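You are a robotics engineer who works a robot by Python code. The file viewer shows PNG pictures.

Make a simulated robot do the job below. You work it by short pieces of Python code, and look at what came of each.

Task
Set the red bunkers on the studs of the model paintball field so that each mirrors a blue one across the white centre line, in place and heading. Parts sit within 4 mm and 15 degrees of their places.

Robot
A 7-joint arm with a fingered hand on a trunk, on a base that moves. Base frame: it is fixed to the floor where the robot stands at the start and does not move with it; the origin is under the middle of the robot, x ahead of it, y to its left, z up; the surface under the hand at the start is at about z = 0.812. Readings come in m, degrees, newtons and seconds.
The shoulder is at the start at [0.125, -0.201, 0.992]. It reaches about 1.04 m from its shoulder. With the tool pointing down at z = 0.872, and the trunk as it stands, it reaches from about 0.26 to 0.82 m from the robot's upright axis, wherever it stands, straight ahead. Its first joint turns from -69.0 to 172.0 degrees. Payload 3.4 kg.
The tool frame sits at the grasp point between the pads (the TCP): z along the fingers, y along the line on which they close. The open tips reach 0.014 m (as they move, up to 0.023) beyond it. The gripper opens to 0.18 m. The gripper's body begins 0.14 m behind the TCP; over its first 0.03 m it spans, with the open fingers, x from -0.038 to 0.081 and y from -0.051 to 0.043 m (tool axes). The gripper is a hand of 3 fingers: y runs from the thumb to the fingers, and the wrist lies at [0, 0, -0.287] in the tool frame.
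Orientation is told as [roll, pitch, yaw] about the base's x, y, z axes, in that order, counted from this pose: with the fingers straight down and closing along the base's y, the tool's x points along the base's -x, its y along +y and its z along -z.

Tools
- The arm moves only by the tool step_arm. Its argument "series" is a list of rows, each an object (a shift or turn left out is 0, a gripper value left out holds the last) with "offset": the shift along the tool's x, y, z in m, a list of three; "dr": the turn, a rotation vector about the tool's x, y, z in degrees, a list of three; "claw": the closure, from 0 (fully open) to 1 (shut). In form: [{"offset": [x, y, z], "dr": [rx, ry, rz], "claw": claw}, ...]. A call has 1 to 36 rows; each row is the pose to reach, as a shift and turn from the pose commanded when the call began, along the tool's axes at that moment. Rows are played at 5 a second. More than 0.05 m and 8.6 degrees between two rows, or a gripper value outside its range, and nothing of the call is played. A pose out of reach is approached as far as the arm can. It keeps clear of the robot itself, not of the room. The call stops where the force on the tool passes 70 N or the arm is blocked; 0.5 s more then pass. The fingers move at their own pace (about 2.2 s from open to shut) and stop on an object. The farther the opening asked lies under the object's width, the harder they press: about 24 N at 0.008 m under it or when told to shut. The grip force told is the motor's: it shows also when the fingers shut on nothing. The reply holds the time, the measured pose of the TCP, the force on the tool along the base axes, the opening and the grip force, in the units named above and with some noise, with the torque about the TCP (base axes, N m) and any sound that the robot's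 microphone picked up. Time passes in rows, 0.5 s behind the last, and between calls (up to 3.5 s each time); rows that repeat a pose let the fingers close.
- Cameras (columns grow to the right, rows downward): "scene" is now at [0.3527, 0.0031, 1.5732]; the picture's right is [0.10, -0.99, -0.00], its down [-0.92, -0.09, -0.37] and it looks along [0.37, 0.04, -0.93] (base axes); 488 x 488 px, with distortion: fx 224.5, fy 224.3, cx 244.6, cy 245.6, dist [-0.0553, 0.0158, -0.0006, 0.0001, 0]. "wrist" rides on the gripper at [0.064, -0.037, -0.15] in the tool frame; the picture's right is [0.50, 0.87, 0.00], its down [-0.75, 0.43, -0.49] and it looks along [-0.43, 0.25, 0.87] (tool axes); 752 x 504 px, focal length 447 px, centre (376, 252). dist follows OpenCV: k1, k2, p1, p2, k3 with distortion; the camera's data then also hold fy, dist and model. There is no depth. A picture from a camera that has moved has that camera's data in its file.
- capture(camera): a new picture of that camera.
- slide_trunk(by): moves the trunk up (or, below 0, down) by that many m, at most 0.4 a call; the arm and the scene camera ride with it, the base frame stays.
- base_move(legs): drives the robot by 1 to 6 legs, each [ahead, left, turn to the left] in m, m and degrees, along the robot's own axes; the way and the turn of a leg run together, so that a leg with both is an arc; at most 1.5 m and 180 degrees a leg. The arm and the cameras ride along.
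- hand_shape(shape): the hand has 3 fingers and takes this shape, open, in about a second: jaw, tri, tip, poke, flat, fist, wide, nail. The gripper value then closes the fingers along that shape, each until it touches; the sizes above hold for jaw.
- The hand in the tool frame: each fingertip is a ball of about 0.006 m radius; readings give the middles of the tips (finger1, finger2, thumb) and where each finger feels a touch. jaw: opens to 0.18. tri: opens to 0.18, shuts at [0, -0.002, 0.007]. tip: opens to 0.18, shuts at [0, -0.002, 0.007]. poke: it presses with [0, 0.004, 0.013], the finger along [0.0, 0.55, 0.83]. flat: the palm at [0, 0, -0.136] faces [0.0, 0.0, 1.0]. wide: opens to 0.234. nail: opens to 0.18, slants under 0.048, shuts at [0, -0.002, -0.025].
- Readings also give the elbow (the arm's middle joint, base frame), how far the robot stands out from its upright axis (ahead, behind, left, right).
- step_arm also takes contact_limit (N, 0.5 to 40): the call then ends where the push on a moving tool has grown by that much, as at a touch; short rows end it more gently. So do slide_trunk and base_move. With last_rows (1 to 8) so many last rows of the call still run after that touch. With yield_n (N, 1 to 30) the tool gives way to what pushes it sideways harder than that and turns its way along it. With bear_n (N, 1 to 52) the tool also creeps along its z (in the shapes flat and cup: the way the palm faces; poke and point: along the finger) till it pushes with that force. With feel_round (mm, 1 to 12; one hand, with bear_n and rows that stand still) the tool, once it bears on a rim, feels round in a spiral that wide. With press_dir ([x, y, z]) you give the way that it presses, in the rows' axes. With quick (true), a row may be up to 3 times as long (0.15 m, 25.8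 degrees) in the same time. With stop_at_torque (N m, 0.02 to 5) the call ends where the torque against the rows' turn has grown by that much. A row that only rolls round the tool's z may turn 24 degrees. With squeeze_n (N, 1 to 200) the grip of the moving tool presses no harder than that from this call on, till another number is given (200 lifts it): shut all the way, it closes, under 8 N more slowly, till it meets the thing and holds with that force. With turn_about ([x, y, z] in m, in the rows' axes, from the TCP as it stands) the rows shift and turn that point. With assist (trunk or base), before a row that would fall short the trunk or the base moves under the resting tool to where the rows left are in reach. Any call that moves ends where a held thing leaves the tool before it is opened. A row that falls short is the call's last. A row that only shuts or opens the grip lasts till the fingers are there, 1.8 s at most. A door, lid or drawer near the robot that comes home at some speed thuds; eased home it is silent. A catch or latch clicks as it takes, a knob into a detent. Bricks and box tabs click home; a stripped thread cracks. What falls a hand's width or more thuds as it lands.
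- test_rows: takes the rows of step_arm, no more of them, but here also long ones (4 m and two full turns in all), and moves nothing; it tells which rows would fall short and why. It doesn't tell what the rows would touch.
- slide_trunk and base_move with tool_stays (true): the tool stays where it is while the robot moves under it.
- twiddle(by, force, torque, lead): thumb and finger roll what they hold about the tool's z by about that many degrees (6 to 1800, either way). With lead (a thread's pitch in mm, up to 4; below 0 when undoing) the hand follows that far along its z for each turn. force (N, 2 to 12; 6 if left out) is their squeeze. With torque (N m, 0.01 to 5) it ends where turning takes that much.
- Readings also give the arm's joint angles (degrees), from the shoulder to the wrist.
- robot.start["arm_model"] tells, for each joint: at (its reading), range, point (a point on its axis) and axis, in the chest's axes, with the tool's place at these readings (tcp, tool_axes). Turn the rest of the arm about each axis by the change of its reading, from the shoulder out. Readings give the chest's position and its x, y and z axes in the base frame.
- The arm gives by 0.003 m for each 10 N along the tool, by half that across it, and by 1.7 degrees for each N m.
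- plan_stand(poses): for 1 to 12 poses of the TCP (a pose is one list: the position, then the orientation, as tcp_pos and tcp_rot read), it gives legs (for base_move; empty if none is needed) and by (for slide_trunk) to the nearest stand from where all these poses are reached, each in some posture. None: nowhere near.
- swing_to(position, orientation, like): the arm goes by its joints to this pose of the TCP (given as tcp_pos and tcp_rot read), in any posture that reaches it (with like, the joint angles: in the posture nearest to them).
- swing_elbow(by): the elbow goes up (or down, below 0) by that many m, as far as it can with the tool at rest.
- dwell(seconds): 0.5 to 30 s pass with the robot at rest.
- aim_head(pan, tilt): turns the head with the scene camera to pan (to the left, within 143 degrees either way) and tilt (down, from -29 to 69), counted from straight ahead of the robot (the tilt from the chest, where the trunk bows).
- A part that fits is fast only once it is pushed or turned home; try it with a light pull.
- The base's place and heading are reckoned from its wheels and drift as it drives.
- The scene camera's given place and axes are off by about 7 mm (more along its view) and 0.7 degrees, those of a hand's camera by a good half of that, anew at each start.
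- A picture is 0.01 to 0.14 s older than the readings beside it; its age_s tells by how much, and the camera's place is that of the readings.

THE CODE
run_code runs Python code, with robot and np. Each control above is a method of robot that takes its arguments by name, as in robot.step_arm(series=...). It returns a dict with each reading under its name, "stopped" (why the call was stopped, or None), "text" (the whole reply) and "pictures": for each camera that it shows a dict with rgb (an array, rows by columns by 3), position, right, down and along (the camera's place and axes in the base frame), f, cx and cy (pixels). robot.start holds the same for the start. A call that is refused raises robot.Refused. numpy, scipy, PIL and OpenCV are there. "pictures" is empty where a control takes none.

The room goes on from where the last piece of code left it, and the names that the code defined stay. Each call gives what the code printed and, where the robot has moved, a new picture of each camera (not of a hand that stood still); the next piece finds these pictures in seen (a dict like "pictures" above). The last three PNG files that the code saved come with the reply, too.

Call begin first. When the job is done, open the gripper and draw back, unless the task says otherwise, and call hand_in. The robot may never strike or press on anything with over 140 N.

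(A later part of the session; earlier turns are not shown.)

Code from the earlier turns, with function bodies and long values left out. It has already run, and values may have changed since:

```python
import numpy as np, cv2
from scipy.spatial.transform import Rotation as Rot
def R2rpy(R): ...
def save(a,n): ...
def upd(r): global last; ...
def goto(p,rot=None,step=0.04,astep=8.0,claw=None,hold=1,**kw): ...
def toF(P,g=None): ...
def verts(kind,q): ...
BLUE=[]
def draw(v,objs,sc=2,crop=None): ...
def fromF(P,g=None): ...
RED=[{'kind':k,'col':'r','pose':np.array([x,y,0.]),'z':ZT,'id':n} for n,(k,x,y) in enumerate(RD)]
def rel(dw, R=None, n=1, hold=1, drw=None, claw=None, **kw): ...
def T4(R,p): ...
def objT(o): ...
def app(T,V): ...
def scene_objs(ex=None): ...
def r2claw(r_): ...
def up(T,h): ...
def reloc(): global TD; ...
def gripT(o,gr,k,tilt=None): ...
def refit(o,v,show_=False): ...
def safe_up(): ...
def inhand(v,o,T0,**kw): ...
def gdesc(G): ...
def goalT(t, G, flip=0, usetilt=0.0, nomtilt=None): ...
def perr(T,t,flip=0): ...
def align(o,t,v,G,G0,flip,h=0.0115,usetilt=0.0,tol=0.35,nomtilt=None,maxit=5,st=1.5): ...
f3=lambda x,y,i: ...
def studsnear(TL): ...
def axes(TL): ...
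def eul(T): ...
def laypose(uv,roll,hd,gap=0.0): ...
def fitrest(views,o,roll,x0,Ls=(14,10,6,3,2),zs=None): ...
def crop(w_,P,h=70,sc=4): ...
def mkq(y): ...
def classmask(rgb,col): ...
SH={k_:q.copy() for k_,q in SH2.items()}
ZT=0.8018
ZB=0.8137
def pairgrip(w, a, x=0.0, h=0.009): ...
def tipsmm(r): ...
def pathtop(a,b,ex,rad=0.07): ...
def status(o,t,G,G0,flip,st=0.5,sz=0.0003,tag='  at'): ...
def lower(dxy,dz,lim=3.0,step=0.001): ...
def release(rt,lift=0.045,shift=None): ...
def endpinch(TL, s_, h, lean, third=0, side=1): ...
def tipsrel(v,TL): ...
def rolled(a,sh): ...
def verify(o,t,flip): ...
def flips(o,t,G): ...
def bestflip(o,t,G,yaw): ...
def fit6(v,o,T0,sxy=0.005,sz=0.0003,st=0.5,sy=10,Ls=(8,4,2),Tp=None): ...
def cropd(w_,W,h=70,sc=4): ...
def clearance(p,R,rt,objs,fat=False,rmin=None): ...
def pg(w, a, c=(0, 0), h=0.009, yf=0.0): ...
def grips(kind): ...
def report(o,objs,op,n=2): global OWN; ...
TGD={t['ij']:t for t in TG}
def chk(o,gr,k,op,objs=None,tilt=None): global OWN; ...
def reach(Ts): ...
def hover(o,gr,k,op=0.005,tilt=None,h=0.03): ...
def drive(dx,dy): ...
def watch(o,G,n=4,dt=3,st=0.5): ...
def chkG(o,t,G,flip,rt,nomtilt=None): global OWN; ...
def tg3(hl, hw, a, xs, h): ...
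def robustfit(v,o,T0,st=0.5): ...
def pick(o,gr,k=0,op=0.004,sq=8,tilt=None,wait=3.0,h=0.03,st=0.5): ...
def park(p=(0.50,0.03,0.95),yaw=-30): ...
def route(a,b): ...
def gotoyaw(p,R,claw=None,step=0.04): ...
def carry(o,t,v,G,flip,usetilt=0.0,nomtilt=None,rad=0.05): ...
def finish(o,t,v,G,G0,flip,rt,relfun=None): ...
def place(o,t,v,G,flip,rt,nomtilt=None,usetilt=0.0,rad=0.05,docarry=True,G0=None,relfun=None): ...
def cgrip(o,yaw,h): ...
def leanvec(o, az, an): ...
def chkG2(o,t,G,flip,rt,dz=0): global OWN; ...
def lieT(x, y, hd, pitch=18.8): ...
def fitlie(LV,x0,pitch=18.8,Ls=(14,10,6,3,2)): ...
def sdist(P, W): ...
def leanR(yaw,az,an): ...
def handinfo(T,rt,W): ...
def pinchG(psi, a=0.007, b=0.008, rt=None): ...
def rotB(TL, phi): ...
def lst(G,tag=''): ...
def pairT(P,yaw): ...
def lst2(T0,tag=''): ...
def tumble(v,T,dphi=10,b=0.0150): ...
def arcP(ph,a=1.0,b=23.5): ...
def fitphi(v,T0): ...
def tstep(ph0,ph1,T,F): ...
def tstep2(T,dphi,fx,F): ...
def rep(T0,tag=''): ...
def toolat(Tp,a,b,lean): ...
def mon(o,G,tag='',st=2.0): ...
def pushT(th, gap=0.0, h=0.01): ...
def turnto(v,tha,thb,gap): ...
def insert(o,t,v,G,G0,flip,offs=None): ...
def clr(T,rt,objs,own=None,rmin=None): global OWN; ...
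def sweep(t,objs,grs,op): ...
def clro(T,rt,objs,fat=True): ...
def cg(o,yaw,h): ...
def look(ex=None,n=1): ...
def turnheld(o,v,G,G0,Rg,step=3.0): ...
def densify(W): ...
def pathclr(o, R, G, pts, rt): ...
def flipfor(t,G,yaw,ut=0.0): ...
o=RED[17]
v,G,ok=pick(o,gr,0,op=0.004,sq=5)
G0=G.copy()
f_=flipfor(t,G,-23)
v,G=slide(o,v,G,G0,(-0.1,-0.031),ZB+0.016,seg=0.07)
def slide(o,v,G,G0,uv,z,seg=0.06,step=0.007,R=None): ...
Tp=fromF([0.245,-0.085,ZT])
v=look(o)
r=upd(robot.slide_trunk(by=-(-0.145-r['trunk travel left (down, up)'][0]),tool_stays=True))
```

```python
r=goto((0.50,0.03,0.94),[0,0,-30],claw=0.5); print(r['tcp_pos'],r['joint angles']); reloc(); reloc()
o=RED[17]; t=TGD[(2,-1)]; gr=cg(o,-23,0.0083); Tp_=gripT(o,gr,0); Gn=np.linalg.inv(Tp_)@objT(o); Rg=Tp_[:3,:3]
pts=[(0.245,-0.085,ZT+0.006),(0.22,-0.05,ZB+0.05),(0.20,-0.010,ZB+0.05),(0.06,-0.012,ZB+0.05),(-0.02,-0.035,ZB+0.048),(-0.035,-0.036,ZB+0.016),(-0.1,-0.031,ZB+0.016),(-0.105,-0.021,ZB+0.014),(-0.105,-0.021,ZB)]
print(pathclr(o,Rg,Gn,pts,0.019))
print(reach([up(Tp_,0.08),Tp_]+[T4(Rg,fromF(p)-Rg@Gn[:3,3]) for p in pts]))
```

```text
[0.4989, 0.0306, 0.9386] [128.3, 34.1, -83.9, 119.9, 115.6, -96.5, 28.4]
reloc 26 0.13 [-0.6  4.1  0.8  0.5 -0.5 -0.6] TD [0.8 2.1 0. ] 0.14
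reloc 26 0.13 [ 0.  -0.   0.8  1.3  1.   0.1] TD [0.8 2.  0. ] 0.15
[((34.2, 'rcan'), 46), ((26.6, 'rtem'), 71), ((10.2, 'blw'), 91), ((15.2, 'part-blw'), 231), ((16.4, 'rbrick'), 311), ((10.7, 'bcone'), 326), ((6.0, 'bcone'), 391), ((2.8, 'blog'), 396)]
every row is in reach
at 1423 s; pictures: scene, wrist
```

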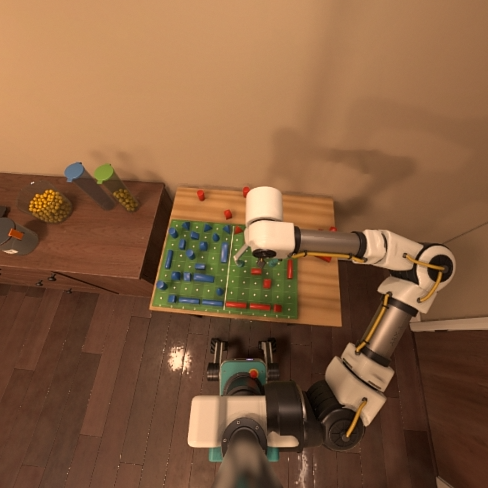

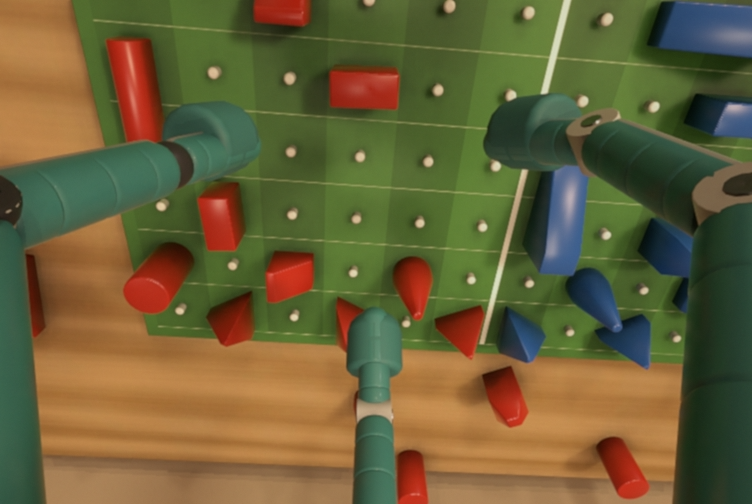

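```python
v,G,ok=pick(o,gr,0,op=0.004,sq=5); G0=G.copy(); assert ok
v,GF,e=mon(o,G0,st=1.0); FF=v['r']['finger_force']; print(v['r']['joint angles'])
for p in pts[1:7]: v,G=slide(o,v,G,G0,p[:2],p[2],seg=0.15,step=0.008)
f_=flipfor(t,G,-23.5); print(gdesc(G),clro(goalT(t,G,f_),0.021,scene_objs(o)),v['r']['joint angles'])
```

```text
part 17 moved [-0.02  0.26] 0.0 (78, 87, 0.03, 0.17) studs 0 lm 2 dp [-1.5  0.4  0.1]
  part 17 moved [ 0.17 -0.14] 0.0 (78, 117, 0.08, 0.19) studs 0 lm 2 dp [-2.  -0.3 -0.7]
  off [ 1.8 -1.1 29.7] tips r [22.6 21.8 22.3]
  down: stop None off [ 1.2 -0.2 -1.2] None
  part 17 moved [ 0.59 -1.12] 0.0 (90, 145, 0.2, 0.46) studs 0 lm 1 dp [-0.2 -0.5 -1.4]
  shut [[15.7, 9.1, 6.5], [-15.1, 10.2, 7.0], [-0.4, -17.3, 7.2]] 5.0 [True, True, True]
  lower: stopped in row 4: the force on the tool changed by as much as was asked; the commanded pose now lies on the row's line, as far along as the tool got [-0.6, 0.2, 0.9] []
  grip [ -0.2  -0.3 -15.1] tilt 0.4 hd -145.1 (91, 143, 0.3, 0.37) [-0.12, -0.21, 1.58] dp [-1.2 -0.8 -1. ]
  hold [  0.1  -0.1 -15.1] tilt 1.0 hd -145.1 (85, 141, 0.31, 0.19) [[15.7, 9.1, 6.5], [-15.1, 10.2, 7.0], [0.0, -18.2, 7.8]] 4.4
  hold [  0.2  -0.7 -15.1] tilt 0.3 hd -145.1 (78, 142, 0.29, 0.23) [[15.7, 9.1, 6.5], [-15.6, 9.7, 7.4], [0.0, -18.2, 7.8]] 5.0
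  drift 0.58 NOT STEADY
Traceback (most recent call last):
  File "code168", line 1, in <module>
    v,G,ok=pick(o,gr,0,op=0.004,sq=5); G0=G.copy(); assert ok
                                                           ^^
AssertionError
at 1443 s; pictures: scene, wrist, a.png
```

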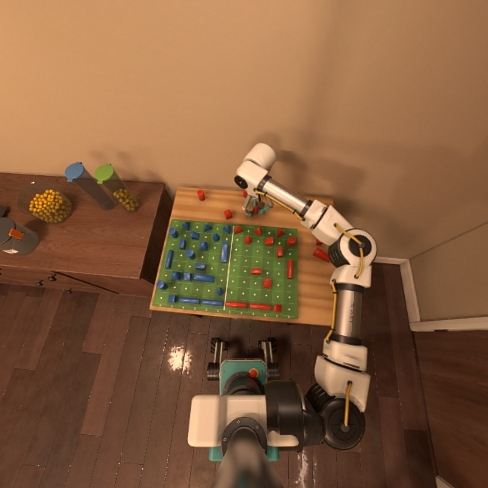

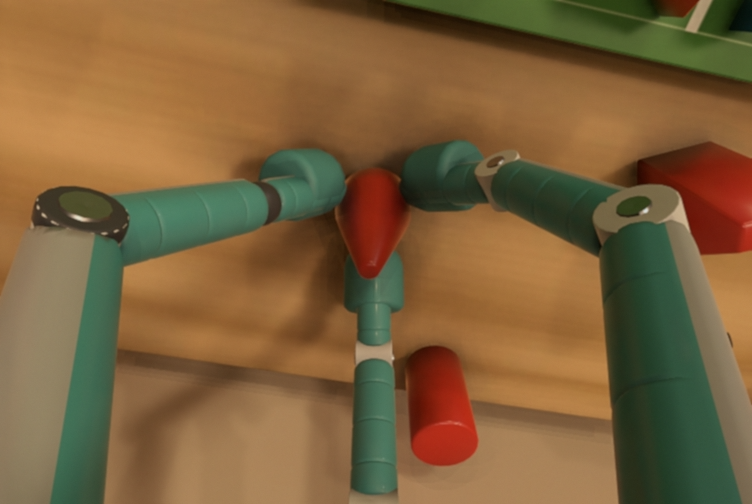

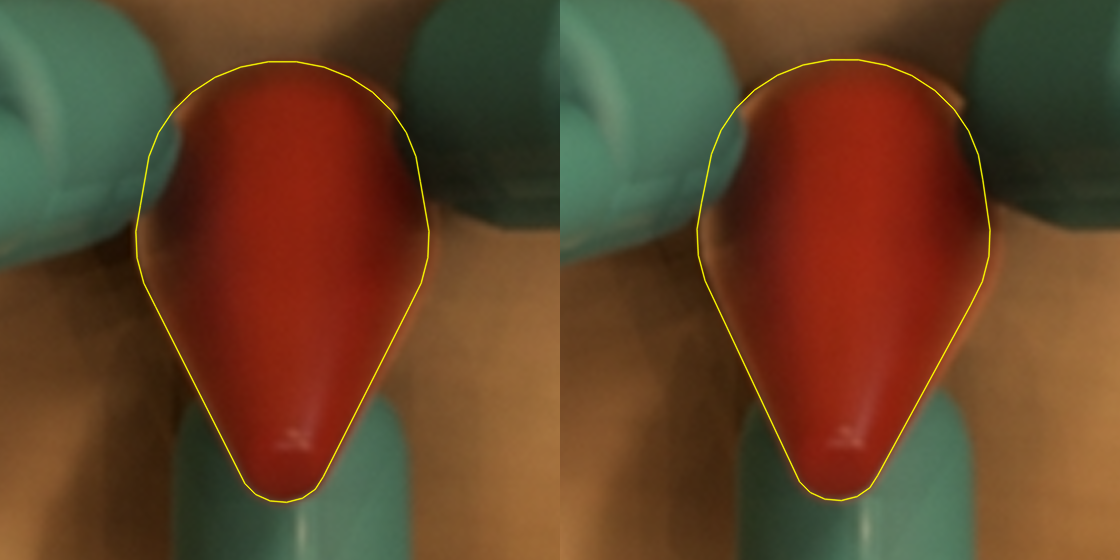

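```python
v,Ga,e=mon(o,G0,st=1.0); upd(robot.dwell(seconds=6)); v,GF,e=mon(o,G0,st=1.0); FF=v['r']['finger_force']; print(v['r']['joint angles'])
assert np.linalg.norm(Ga[:3,3]-GF[:3,3])<0.0012
for p in pts[1:7]: v,G=slide(o,v,G,G0,p[:2],p[2],seg=0.15,step=0.008)
f_=flipfor(t,G,-23.5); print(gdesc(G),clro(goalT(t,G,f_),0.021,scene_objs(o)),v['r']['joint angles'])
```

```text
[ -0.2  -0.6 -14.5] tilt 0.6 hd -145.1 (82, 143, 0.29, 0.22) 3.9 tips [[7.1, -16.9, 8.0], [-18.9, 0.6, 6.9], [9.9, 14.5, 6.8]] touch [[5.5, -13.1, 7.4], [-14.9, -0.6, 7.7], [7.6, 10.7, 7.3]]
 [ -0.3  -0.7 -14.6] tilt 0.7 hd -145.1 (80, 143, 0.27, 0.21) 5.1 tips [[6.9, -16.9, 8.0], [-19.1, 0.5, 7.0], [9.7, 14.5, 7.0]] touch [[5.5, -12.0, 7.4], [-14.9, -0.3, 8.4], [8.1, 10.4, 6.9]]
[113.1, 17.2, -91.7, 72.4, 96.3, -93.0, -11.4]
   [221. -51.  64.] [ -0.2   0.2 -14. ] tilt 1.7 hd -145.1 (80, 143, 0.17, 0.15) 4.9
   [199.  -9.  63.] [ -0.8   0.1 -13.6] tilt 1.8 hd -145.1 (69, 143, 0.13, 0.23) 5.0
   [ 59. -12.  65.] [ -1.3  -0.1 -13.1] tilt 1.8 hd -145.1 (104, 144, 0.11, 0.3) 5.2
   [-21. -34.  60.] [ -0.9  -0.  -13.6] tilt 1.6 hd -145.1 (96, 144, 0.07, 0.17) 5.0
   [-36. -37.  31.] [ -1.5  -0.5 -12.6] tilt 1.3 hd -145.1 (95, 146, 0.15, 0.3) 5.2
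   [-101.  -29.   30.] [ -1.6  -0.3 -12.5] tilt 1.6 hd -145.1 (89, 146, 0.17, 0.3) 4.5
[ -0.5   0.  -15.1] tilt 1.2 hd -145.1 [(2.1, 'blog'), (2.6, 'bcone')] [120.4, 24.3, -85.9, 134.5, 106.9, -88.2, 43.6]
at 1468 s; pictures: scene, wrist
```

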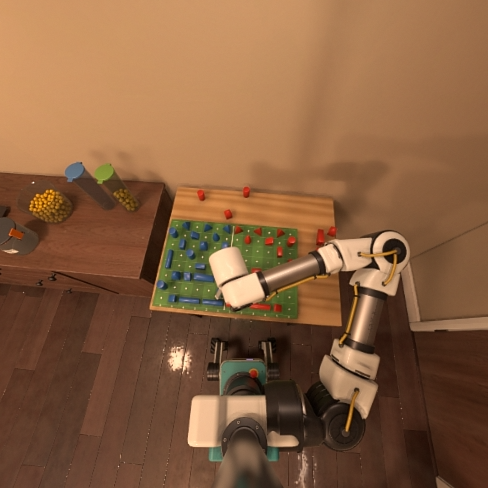

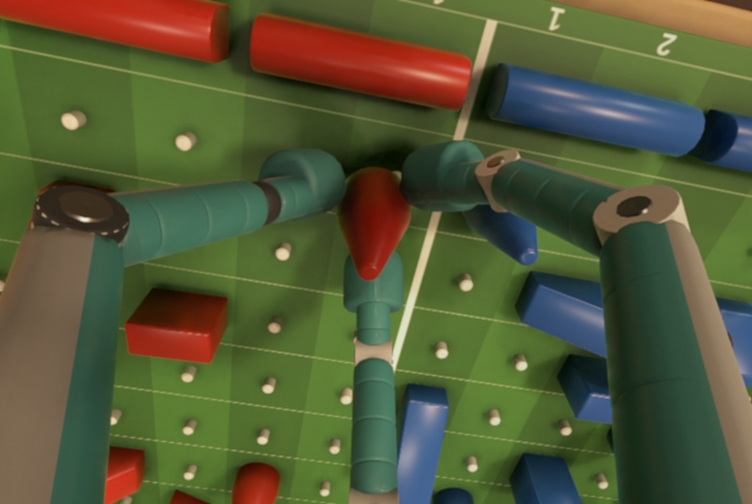

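```python
G0[2,3]=0.0147; T,G,e=inhand(v,o,v['T']@G0,sxy=0.002,sz=0.0001,st=0.5); G0=G.copy()
ok,v,G=place(o,t,v,G,f_,0.0212,docarry=False,G0=G0)
save(draw(v,[b for b in RED+BLUE if not b.get('held')],2),'a.png')
```

```text
align [-0.7   0.02 12.55] -0.2 | [ -1.    0.1 -14.6] tilt 1.7 hd -145.1 (87, 145, 0.17, 0.56) studs 20 5.1
  lower: None [-0.5, 0.8, -0.1] []
  at [-0.07 -0.83  9.37] -0.2 | [ -1.    0.2 -14.6] tilt 1.7 hd -145.1 (94, 145, 0.22, 0.56) F [-0.04, -0.39, -0.29] 5.2
  at [-0.19  0.24  9.48] -0.2 | [ -1.    0.1 -14.6] tilt 1.7 hd -145.1 (95, 145, 0.15, 0.57) F [-0.3, -0.06, 0.09] 5.2
  lower: None [-0.8, -0.9, 0.0] []
  at [-0.3   0.62  3.3 ] -0.2 | [ -1.2   0.3 -14.7] tilt 1.2 hd -145.1 (98, 144, 0.13, 0.14) F [-0.26, -0.16, 0.02] 4.9
  lower: stopped in row 5: the force on the tool changed by as much as was asked; the commanded pose now lies on the row's line, as far along as the tool got [0.2, -1.0, 0.0] []
  at [-0.08  0.69  1.26] -0.2 | [ -1.1   0.6 -14.7] tilt 0.9 hd -145.1 (96, 143, 0.15, -0.03) F [0.56, -0.38, 1.25] 5.0
  open [[18.5, 9.8, 7.2], [-17.8, 10.4, 7.3], [0.5, -20.3, 6.3]] None
  placed (2, -1) [0.16 0.31 0.  ] 0.0 (85, 105, 0.07, 0.48)
at 1480 s; pictures: scene, wrist, b.png, a.png
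```

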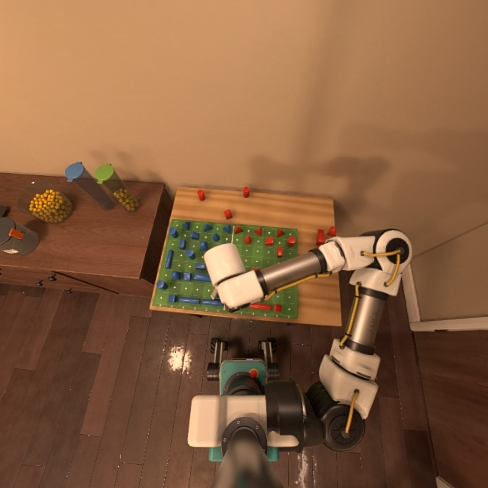

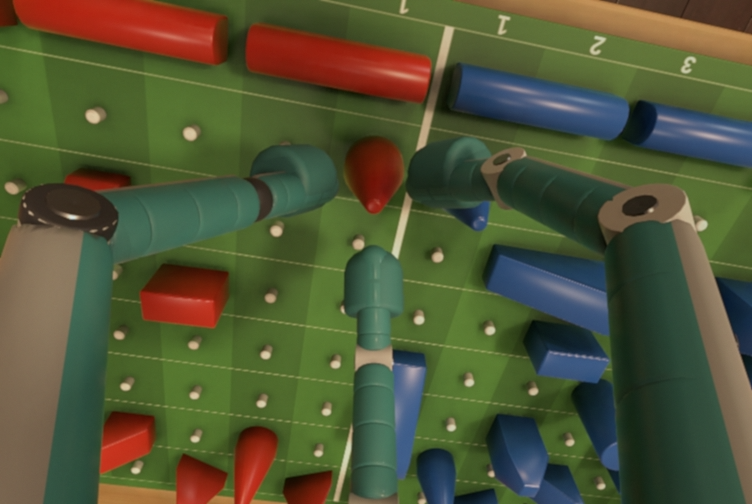

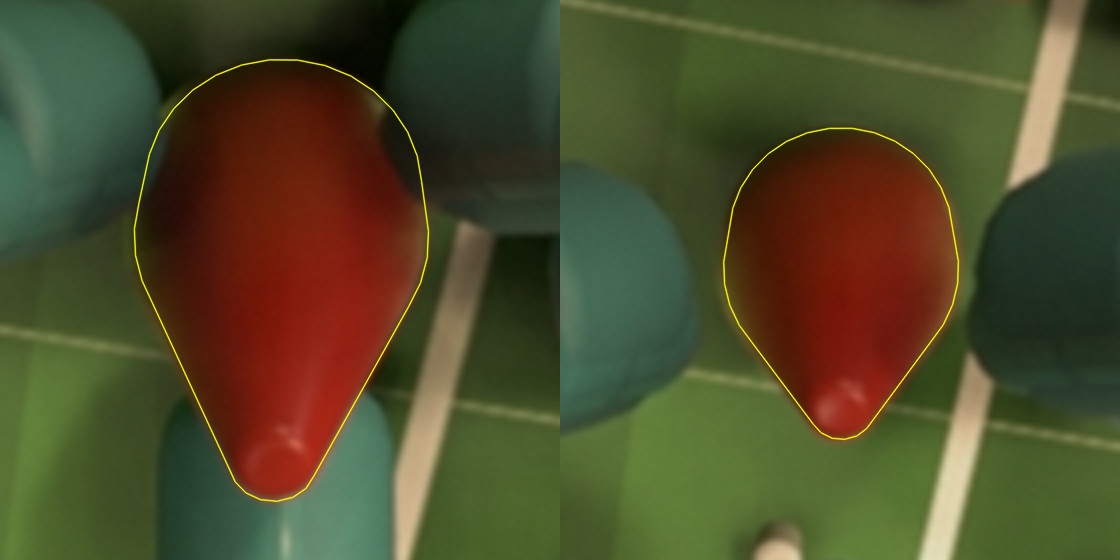

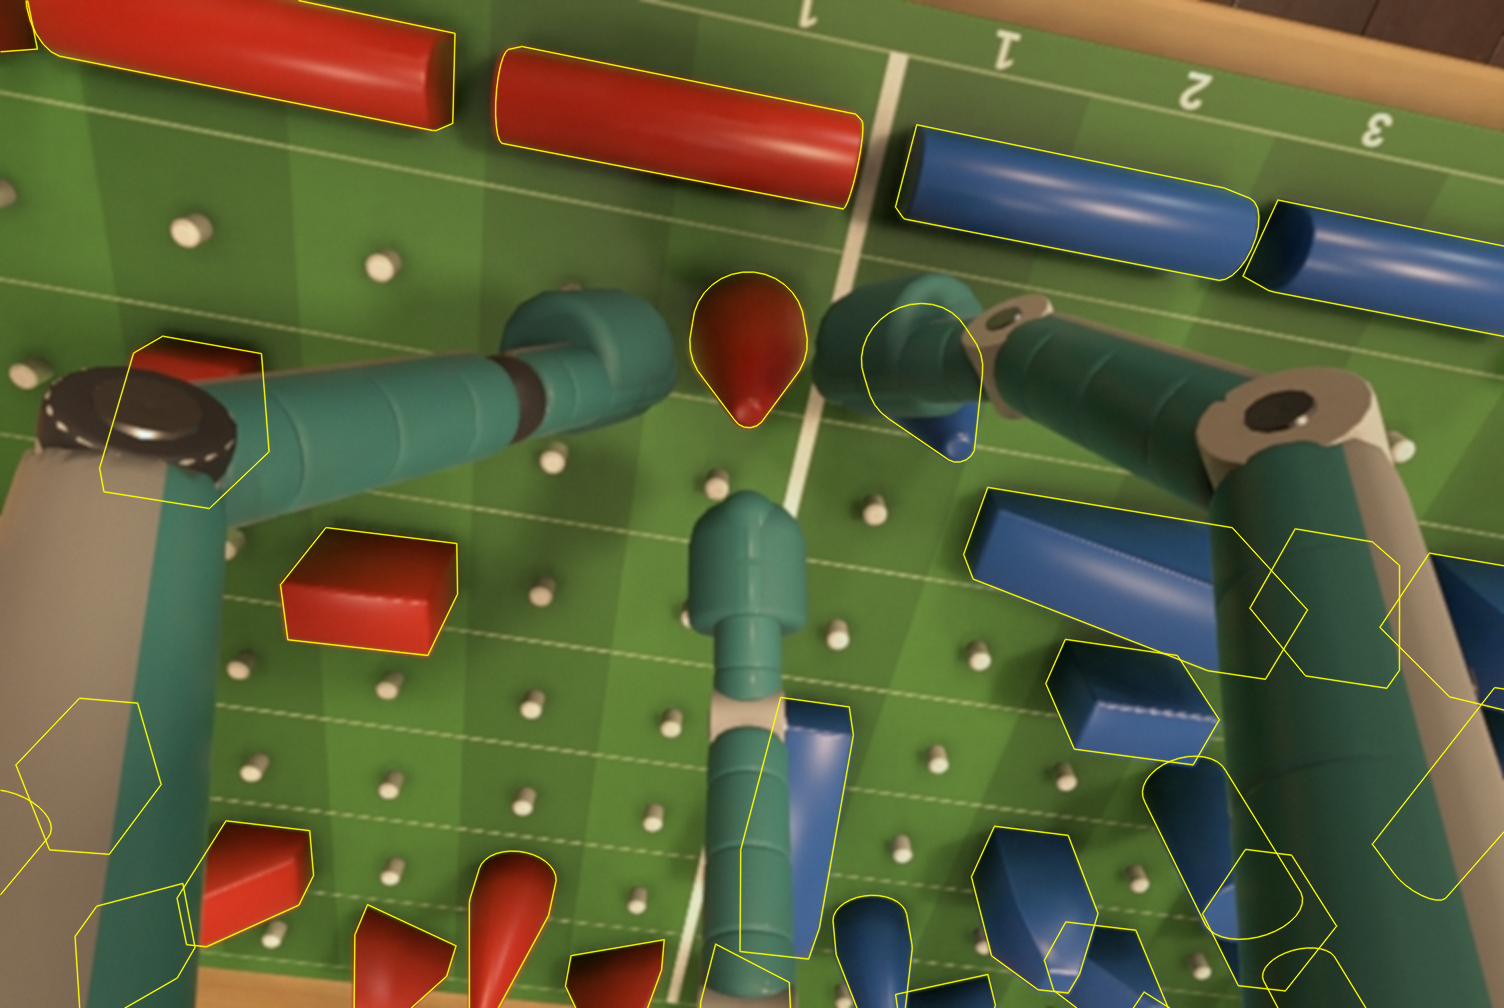

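```python
safe_up()
t=TGD[(3,-2.5)]; cur_objs=BLUE+[b for b in RED if b.get('tg')]
for xs,h in ((0,0.021),(-0.004,0.019),(-0.007,0.017),(-0.010,0.016)):
    for a in (90,-90):
        gr=pg(0.0107,a,(xs,0),h=h,yf=0.0); T=gripT(t,gr,0); print(xs,a,R2rpy(T[:3,:3]).round()[2],clro(T,gr[2]+0.001,cur_objs),clr(T,gr[2]+0.001,[],t,0.008)[:2])
for i in (3,4):
    o=RED[i]
    for xs,h in ((-0.007,0.017),(0.005,0.024)):
      for a in (90,-90):
        gr=pg(0.0107,a,(xs,0),h=h,yf=0.0); T=gripT(o,gr,0); print(i,xs,a,R2rpy(T[:3,:3]).round()[2],clr(T,gr[2]+0.003,scene_objs(o),None,0.008),reach([up(T,0.08),T])[:60])
```

```text
0 90 85.0 [(-4.0, 'rbrick'), (11.4, 'rcone')] (8.8, 'stud')
0 -90 -95.0 [(-7.0, 'rbrick'), (13.7, 'rsw')] (8.6, 'stud')
-0.004 90 85.0 [(-1.7, 'rbrick'), (7.3, 'rcone')] (6.2, 'stud')
-0.004 -90 -95.0 [(-7.2, 'rbrick'), (16.5, 'rsw')] (6.0, 'stud')
-0.007 90 85.0 [(0.4, 'rbrick'), (4.1, 'rcone')] (4.3, 'stud')
-0.007 -90 -95.0 [(-7.3, 'rbrick'), (18.8, 'rsw')] (4.1, 'stud')
-0.01 90 85.0 [(1.3, 'rcone'), (3.4, 'rbrick')] (3.5, 'stud')
-0.01 -90 -95.0 [(-7.4, 'rbrick'), (21.4, 'rsw')] (3.3, 'stud')
3 -0.007 90 -117.0 (-3.5, 'rlw4', 223) every row is in reach
3 -0.007 -90 63.0 (16.4, 'rlw4', 233) every row is in reach
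3 0.005 90 -117.0 (-4.9, 'rlw4', 218) every row is in reach
3 0.005 -90 63.0 (6.3, 'rlw4', 228) every row is in reach
4 -0.007 90 -14.0 (4.0, 'rtem5', 130) every row is in reach
4 -0.007 -90 166.0 (-8.9, 'rtem5', 106) would fall short: row 13, 14 (row 13: joint 6, 7 at its end 
4 0.005 90 -14.0 (16.1, 'rtem5', 142) every row is in reach
4 0.005 -90 166.0 (-10.9, 'rtem5', 118) would fall short: row 13, 14 (row 13: joint 6, 7 at its end
at 1481 s; pictures: scene, wrist
```

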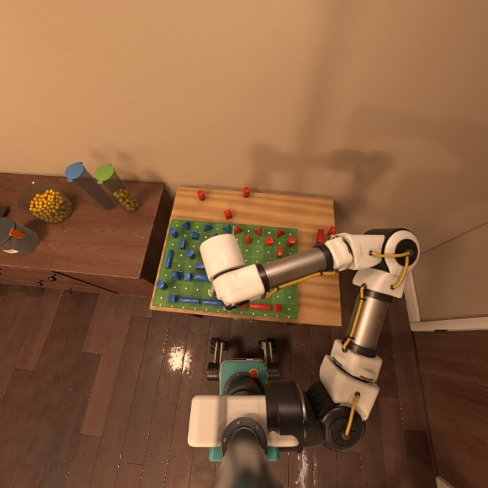

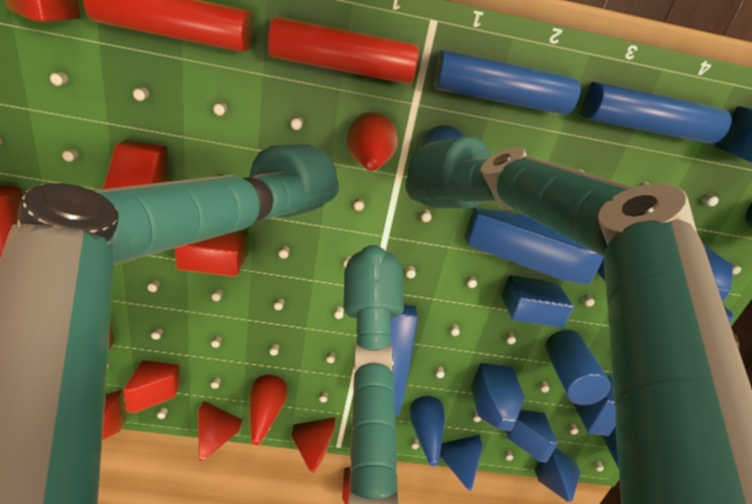

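```python
def rolled(t,roll):
    # target pose rolled about its long axis (top toward the part's -y for roll>0), lower edge on the board
    R=Rot.from_euler('x',roll,degrees=True).as_matrix(); return objT(t)@T4(R,[0,0,0.0107*abs(np.sin(np.radians(roll)))])
def Glw(a,xs,h,lean=0,push=0.003):
    # tool pose in the part frame, as it ends up after shutting
    ob={'pose':np.zeros(3),'z':0.0}; gr=pg(0.0107,a,(xs,0),h=h,yf=push); return gripT(ob,gr,0,(lean,0,0))
for ij,opts in (((3,-2.5),[(90,-0.0085,0.0165),(90,0.0,0.022),(90,0.005,0.025),(90,0.012,0.028)]),((5.5,-1),[(90,0.0,0.022),(90,0.005,0.025),(90,0.010,0.027),(-90,0.0,0.022),(-90,0.005,0.025)])):
    t=TGD[ij]
    for a,xs,h in opts:
        for roll,lean in ((0,0),(8,0),(12,0),(12,6)):
            T=rolled(t,roll)@Glw(a,xs,h,lean); print(ij,a,xs,roll,lean,R2rpy(T[:3,:3]).round()[2],'shut',clro(T,0.0231,cur_objs)[0],'open',clro(T,0.027,cur_objs))
```

```text
(3, -2.5) 90 -0.0085 0 0 85.0 shut (2.2, 'rbrick') open [(1.1, 'rbrick'), (5.1, 'rcone')]
(3, -2.5) 90 -0.0085 8 0 85.0 shut (5.2, 'rbrick') open [(2.7, 'rcone'), (3.0, 'rbrick')]
(3, -2.5) 90 -0.0085 12 0 85.0 shut (5.2, 'rcone') open [(1.7, 'rcone'), (4.0, 'rbrick')]
(3, -2.5) 90 -0.0085 12 6 85.0 shut (4.7, 'rcone') open [(1.1, 'rcone'), (5.5, 'rbrick')]
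(3, -2.5) 90 0.0 0 0 85.0 shut (-2.6, 'rbrick') open [(-5.7, 'rbrick'), (13.5, 'rcone')]
(3, -2.5) 90 0.0 8 0 85.0 shut (2.2, 'rbrick') open [(-0.9, 'rbrick'), (11.4, 'rcone')]
(3, -2.5) 90 0.0 12 0 85.0 shut (4.6, 'rbrick') open [(1.3, 'rbrick'), (10.5, 'rcone')]
(3, -2.5) 90 0.0 12 6 85.0 shut (6.3, 'rbrick') open [(3.5, 'rbrick'), (9.9, 'rcone')]
(3, -2.5) 90 0.005 0 0 85.0 shut (-2.7, 'rbrick') open [(-5.8, 'rbrick'), (12.9, 'rsw')]
(3, -2.5) 90 0.005 8 0 85.0 shut (3.0, 'rbrick') open [(-0.3, 'rbrick'), (13.8, 'rsw')]
(3, -2.5) 90 0.005 12 0 85.0 shut (5.6, 'rbrick') open [(2.5, 'rbrick'), (14.3, 'rsw')]
(3, -2.5) 90 0.005 12 6 85.0 shut (7.6, 'rbrick') open [(4.9, 'rbrick'), (13.4, 'rsw')]
(3, -2.5) 90 0.012 0 0 85.0 shut (-1.0, 'rbrick') open [(-4.3, 'rbrick'), (11.1, 'rsw')]
(3, -2.5) 90 0.012 8 0 85.0 shut (4.7, 'rbrick') open [(1.5, 'rbrick'), (11.9, 'rsw')]
(3, -2.5) 90 0.012 12 0 85.0 shut (7.5, 'rbrick') open [(4.5, 'rbrick'), (12.0, 'rsw')]
(3, -2.5) 90 0.012 12 6 85.0 shut (9.5, 'rbrick') open [(7.6, 'rbrick'), (10.7, 'rsw')]
(5.5, -1) 90 0.0 0 0 175.0 shut (-4.7, 'blw') open [(-8.4, 'blw'), (13.2, 'rcone')]
(5.5, -1) 90 0.0 8 0 175.0 shut (-0.6, 'blw') open [(-4.3, 'blw'), (10.9, 'rcone')]
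(5.5, -1) 90 0.0 12 0 175.0 shut (1.6, 'blw') open [(-1.5, 'blw'), (10.0, 'rcone')]
(5.5, -1) 90 0.0 12 6 175.0 shut (3.1, 'blw') open [(0.2, 'blw'), (9.4, 'rcone')]
(5.5, -1) 90 0.005 0 0 175.0 shut (-4.7, 'blw') open [(-8.4, 'blw'), (9.8, 'rcone')]
(5.5, -1) 90 0.005 8 0 175.0 shut (-0.2, 'blw') open [(-3.9, 'blw'), (7.1, 'rcone')]
(5.5, -1) 90 0.005 12 0 175.0 shut (2.2, 'blw') open [(-0.8, 'blw'), (6.0, 'rcone')]
(5.5, -1) 90 0.005 12 6 175.0 shut (3.8, 'blw') open [(0.8, 'blw'), (5.3, 'rcone')]
(5.5, -1) 90 0.01 0 0 175.0 shut (-4.6, 'blw') open [(-8.4, 'blw'), (6.5, 'rcone')]
(5.5, -1) 90 0.01 8 0 175.0 shut (0.1, 'blw') open [(-3.6, 'blw'), (3.2, 'rcone')]
(5.5, -1) 90 0.01 12 0 175.0 shut (2.6, 'blw') open [(-0.7, 'blw'), (1.8, 'rcone')]
(5.5, -1) 90 0.01 12 6 175.0 shut (4.7, 'blw') open [(1.1, 'rcone'), (1.3, 'blw')]
(5.5, -1) -90 0.0 0 0 -5.0 shut (-5.1, 'blw') open [(-6.0, 'blw'), (41.1, 'rcone')]
(5.5, -1) -90 0.0 8 0 -5.0 shut (-0.4, 'blw') open [(-2.2, 'blw'), (39.7, 'rcone')]
(5.5, -1) -90 0.0 12 0 -5.0 shut (2.3, 'blw') open [(0.5, 'blw'), (39.1, 'rcone')]
(5.5, -1) -90 0.0 12 6 -5.0 shut (3.0, 'blw') open [(1.2, 'blw'), (38.7, 'rcone')]
(5.5, -1) -90 0.005 0 0 -5.0 shut (-4.1, 'blw') open [(-5.6, 'blw'), (37.2, 'rcone')]
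(5.5, -1) -90 0.005 8 0 -5.0 shut (0.6, 'blw') open [(-1.3, 'blw'), (35.7, 'rcone')]
(5.5, -1) -90 0.005 12 0 -5.0 shut (3.0, 'blw') open [(1.2, 'blw'), (35.0, 'rcone')]
(5.5, -1) -90 0.005 12 6 -5.0 shut (3.7, 'blw') open [(1.9, 'blw'), (34.3, 'rcone')]
at 1481 s; pictures: none, as the robot has not moved
```

```python
o=RED[3]; t=TGD[(5.5,-1)]; gr=pg(0.0107,-90,(0.004,0),h=0.022,yf=0.0)
r=goto((0.52,-0.10,0.93),[0,0,20])
v,G,ok=pick(o,gr,0,op=0.003,sq=7); G0=G.copy()
v,GF,e=mon(o,G0,st=2.0); FF=v['r']['finger_force']
```

```text
part 3 moved [-0.01  0.08] -0.2 (153, 189, 0.06, -0.0) studs 14 lm 13 dp [-0.6  0.2  0.3]
  part 3 moved [-0.05 -0.25] 0.2 (172, 234, 0.08, 0.19) studs 9 lm 8 dp [-0.7 -1.   0.1]
  off [-0.4  0.4 30.1] tips r [29.8 29.1 30.1]
  down: stop None off [-0.8 -1.2  1.1] None
  part 3 moved [-0.09 -0.11] 0.2 (179, 269, 0.09, 0.25) studs 5 lm 6 dp [-1.9 -0.   0.3]
  shut [[10.7, 6.3, 5.7], [-9.5, 7.1, 5.7], [-0.1, -23.3, 7.0]] 7.0 [True, True, True]
  lower: stopped in row 5: the force on the tool changed by as much as was asked; the commanded pose now lies on the row's line, as far along as the tool got [-0.3, -0.8, 0.2] []
  grip [ -4.8  -8.4 -27.3] tilt 0.1 hd 1.5 (152, 273, 0.17, 0.13) [-0.4, -0.42, 1.62] dp [-0.7 -0.5  0.5]
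  hold [ -4.8  -8.6 -27.3] tilt 0.1 hd 0.9 (112, 273, 0.19, 0.06) [[10.7, 6.3, 5.7], [-9.5, 7.1, 5.7], [-0.1, -23.3, 7.0]] 7.2
  hold [ -4.8  -8.7 -27.3] tilt 0.1 hd 0.9 (114, 273, 0.18, 0.08) [[10.7, 6.3, 5.7], [-9.5, 7.1, 5.7], [-0.1, -23.3, 7.0]] 6.7
  drift 0.03 OK
 [ -4.7  -8.8 -27.3] tilt 0.7 hd 0.6 (116, 274, 0.18, 0.04) 6.8 tips [[-5.7, 15.0, 21.8], [14.5, 15.6, 21.6], [4.8, -14.7, 20.1]] touch [[-6.0, 11.0, 21.2], [13.8, 11.7, 20.7], [5.6, -10.3, 20.6]]
at 1504 s; pictures: scene, wrist, a.png
```

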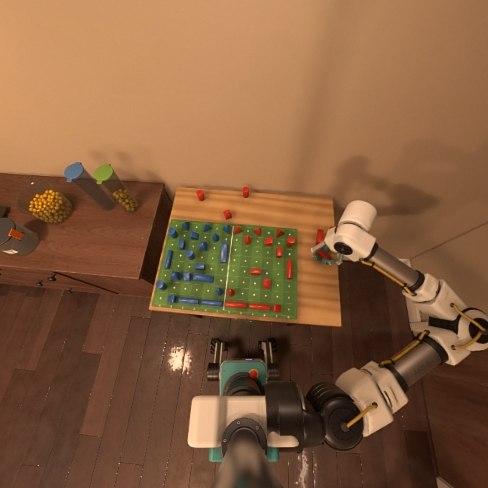

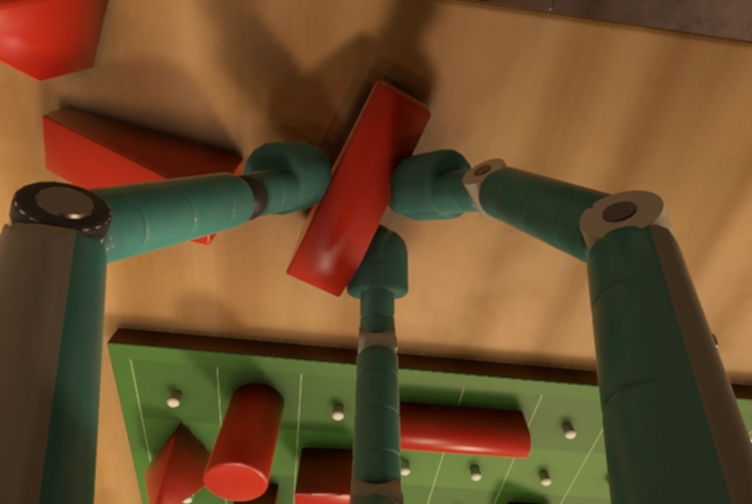

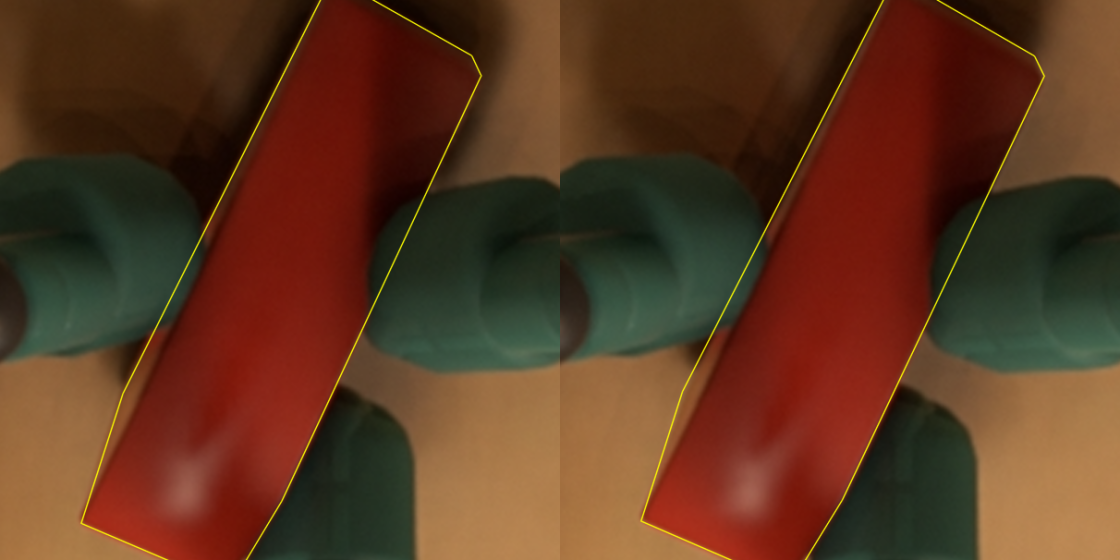

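```python
def nomt(t,roll): return rolled(t,roll)[:3,:3]@np.array([0,0,-1.])
roll=12; nt=nomt(t,roll); Tg=goalT(t,G,0,0.0,nt); Ru=goalT(t,G,0)[:3,:3]; print(R2rpy(Tg[:3,:3]).round(1),[clro(up(Tg,dz),rt,scene_objs(o)) for dz in (0.0022,0.009) for rt in (0.012,0.026)])
F0=toF((v['T']@G)[:3,3])
print(pathclr(o,v['T'][:3,:3],G,[F0,(0.02,-0.35,ZT+0.007)],0.02))
pts=[(0.02,-0.35,ZT+0.007),(0.015,-0.33,ZB+0.040),(0.015,-0.05,ZB+0.040),(0.03,-0.045,ZB+0.020)]
print(pathclr(o,Ru,G,pts,0.023),pathclr(o,Tg[:3,:3],G,[(0.03,-0.045,ZB+0.020),(0.042,-0.03,ZB+0.014),(0.042,-0.021,ZB+0.0125)],0.012))
tx=reach([T4(Ru,fromF(p)-Ru@G[:3,3]) for p in pts]+[up(Tg,0.02),Tg]); print(tx); assert tx.startswith('every')
v,G=slide(o,v,G,G0,pts[0][:2],pts[0][2])
v,G=turnheld(o,v,G,G0,Ru)
```

```text
[12.   0.2 -5.8] [[(6.0, 'blw'), (39.4, 'rcone')], [(0.3, 'blw'), (35.2, 'rcone')], [(6.5, 'blw'), (41.1, 'rcone')], [(0.3, 'blw'), (36.9, 'rcone')]]
[((14.6, 'rlw'), 233)]
[((52.7, 'rlw'), 271), ((13.0, 'part-rbrick'), 276), ((20.4, 'blw'), 261)] [((15.4, 'blw'), 254), ((6.4, 'blw'), 254)]
every row is in reach
   [  22. -348.    6.] [ -4.8  -9.  -27. ] tilt 0.9 hd 0.5 (129, 274, 0.15, 0.06) 7.3
   turned [-0. -1. 13.] [ -4.5  -8.8 -27.5] tilt 0.7 hd 0.3 (111, 273, 0.11, 0.04) 6.9
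   turned [ 0.  0. -6.] [ -4.3  -8.7 -27.7] tilt 0.8 hd 0.4 (147, 273, 0.13, 0.0) 7.0
at 1513 s; pictures: scene, wrist
```

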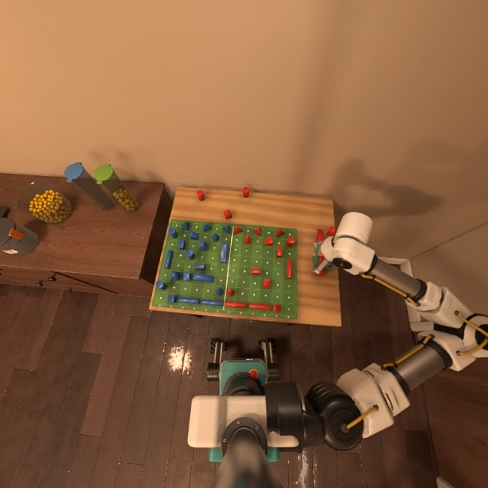

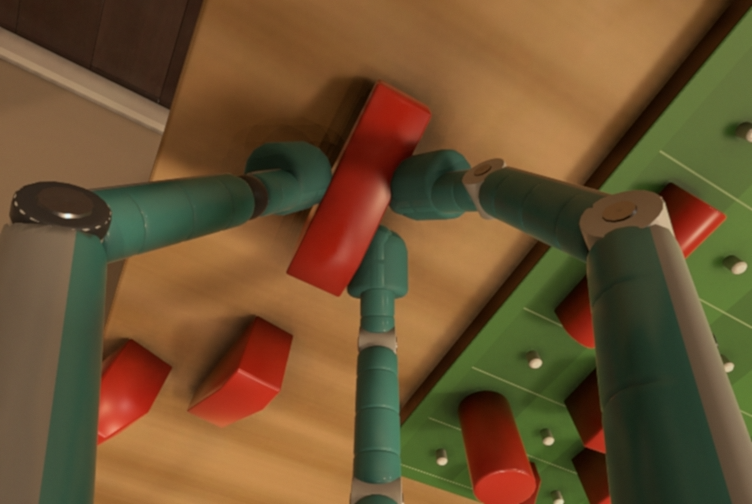

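```python
for p in pts[1:]: v,G=slide(o,v,G,G0,p[:2],p[2],seg=0.15,step=0.009)
v,G=turnheld(o,v,G,G0,goalT(t,G,0,0.0,nt)[:3,:3])
v,G=slide(o,v,G,G0,(0.042,-0.028),ZB+0.015)
v,G,T=align(o,t,v,G,G0,0,h=0.0125,st=0.5,tol=0.8,maxit=4,nomtilt=nt)
save(cropd(v,app(T,verts('lw',SH['lw'])),70,4),'a.png')
```

```text
[  16. -330.   52.] [ -4.5  -8.8 -27.4] tilt 0.8 hd 0.3 (126, 273, 0.14, 0.01) 7.6
   [  15. -180.   53.] [ -4.8  -8.8 -26.8] tilt 0.5 hd 0.4 (154, 274, 0.09, -0.01) 7.2
   [ 15. -49.  51.] [ -4.7  -8.8 -26.9] tilt 0.6 hd 0.3 (168, 274, 0.1, 0.01) 7.1
   [ 30. -46.  33.] [ -4.8  -8.8 -26.9] tilt 0.6 hd 0.3 (173, 274, 0.09, 0.01) 7.3
   turned [12.  0. -6.] [ -4.7  -8.8 -27.3] tilt 0.6 hd 0.4 (177, 274, 0.09, -0.03) 7.2
   [ 42. -29.  26.] [ -4.8  -8.9 -27.1] tilt 0.7 hd 0.2 (175, 274, 0.1, -0.06) 7.2
  align [ 0.25  0.67 12.91] 0.2 | [ -4.8  -8.5 -27.3] tilt 0.1 hd 0.4 (184, 273, 0.07, 0.06) studs 9 7.2
at 1530 s; pictures: scene, wrist, a.png
```

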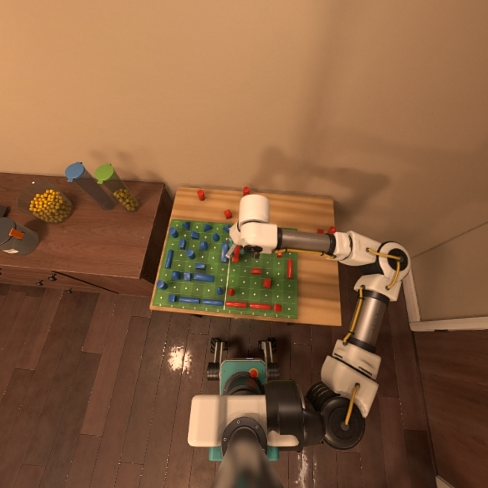

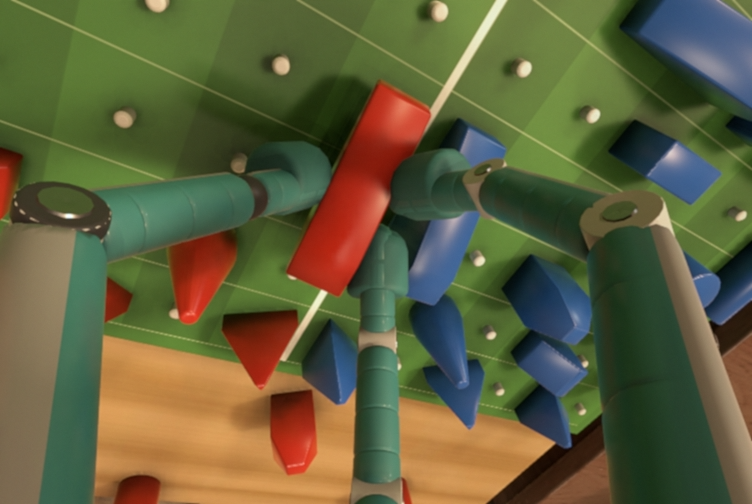

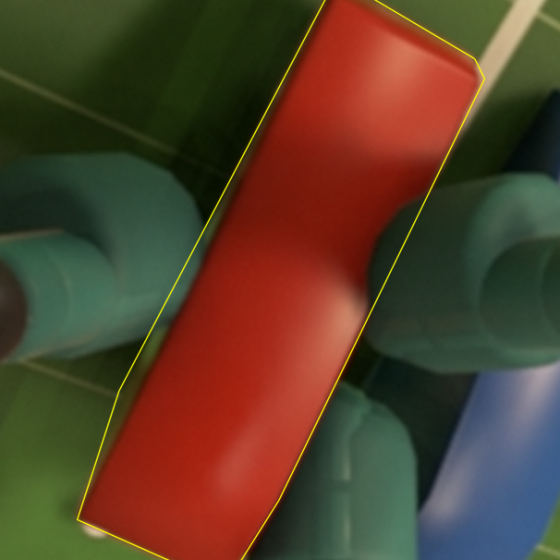

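```python
d,a=perr(T,t,0); r=lower(-d[:2]/1000*0.7,d[2]/1000-0.0095,lim=2); v,G,T,d,a=status(o,t,G,G0,0)
ok,v,G,d=insert(o,t,v,G,G0,0); print(ok,d,v['r'].get('touch'),tipsmm(v['r']),v['r']['finger_gap'])
T=v['T']@G; print(Rot.from_matrix(objT(t)[:3,:3].T@T[:3,:3]).as_euler('xyz',degrees=True).round(1))
```

```text
lower: None [0.7, 0.0, -0.7] []
  at [-0.73  0.01  9.32] 0.4 | [ -4.7  -8.6 -27.3] tilt 0.1 hd 0.6 (185, 274, 0.06, 0.05) F [-0.11, 0.02, -0.25] 6.9
  at [ 0.35 -0.77  8.94] 0.2 | [ -4.7  -8.5 -27.3] tilt 0.1 hd 0.5 (188, 274, 0.08, 0.03) F [-0.03, 0.15, -0.65] 7.3
  at [-0.52  0.21  9.83] 0.5 | [ -4.7  -8.6 -27.3] tilt 0.1 hd 0.7 (185, 274, 0.06, 0.03) F [0.07, 0.38, -0.16] 6.8
  lower: None [-0.4, -1.2, -0.5] []
  at [-0.28 -0.12  2.86] 0.0 | [ -4.6  -8.7 -27.3] tilt 0.1 hd 0.3 (190, 274, 0.08, -0.0) F [-0.22, -0.11, -0.19] 7.2
True [-0.27947787 -0.12392107  2.86489737] [[0.0104, 0.0021, 0.0063], [-0.0088, 0.0033, 0.0061], [0.0001, -0.0209, 0.0069]] [[10.7, 6.3, 5.7], [-9.5, 7.1, 5.7], [-0.1, -23.3, 7.0]] 0.0265
[12.2 -0.1  0. ]
at 1536 s; pictures: scene, wrist
```

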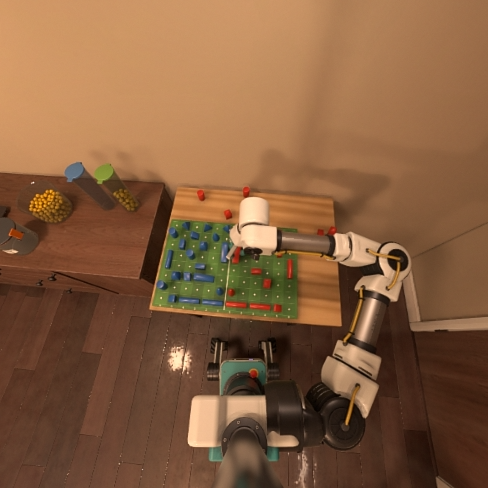

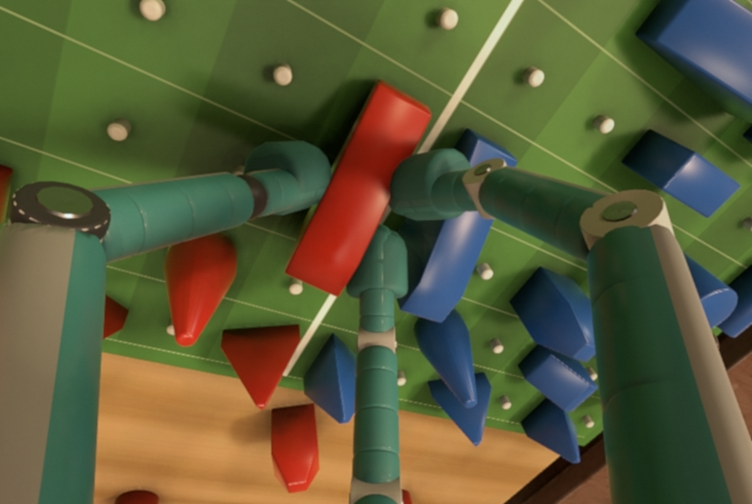

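```python
eY=objT(t)[:3,1]
r=upd(robot.step_arm(series=[{'claw':r2claw(0.0238)}]*3)); print(tipsmm(r),r.get('touch'),r['finger_force'],r['force'])
r=rel(-eY*0.0015+[0,0,0.003],n=2); print(tipsmm(r),r.get('touch'),r['force'])
r=rel([0,0,0.04],n=8)
v=verify(o,t,0); T,e=fit6(v,o,objT(o),sxy=0.003,sz=0.003,st=5,sy=8,Ls=(6,4,2)); print(perr(T,t,0),Rot.from_matrix(objT(t)[:3,:3].T@T[:3,:3]).as_euler('xyz',degrees=True).round(1),e)
save(draw(v,[b for b in RED+BLUE if not b.get('held')],2),'a.png')
```

```text
[[14.8, 8.6, 6.0], [-12.9, 8.9, 4.9], [-0.4, -24.2, 6.9]] [[0.0156, 0.0027, 0.0058], [-0.0135, 0.0027, 0.007], [0.0003, -0.0191, 0.0066]] 0.1 [0.0, -0.6, -0.8]
[[15.2, 9.3, 5.1], [-12.9, 8.9, 4.9], [-0.4, -24.2, 6.9]] [[0.0154, 0.0027, 0.0053], [-0.0129, 0.0031, 0.0068], [0.0004, -0.0192, 0.0067]] [0.4, 0.0, -1.0]
  placed (5.5, -1) [0. 0. 0.] 0.0 None
(array([0., 0., 0.]), np.float64(0.0)) [0. 0. 0.] None
at 1541 s; pictures: scene, wrist, a.png
```

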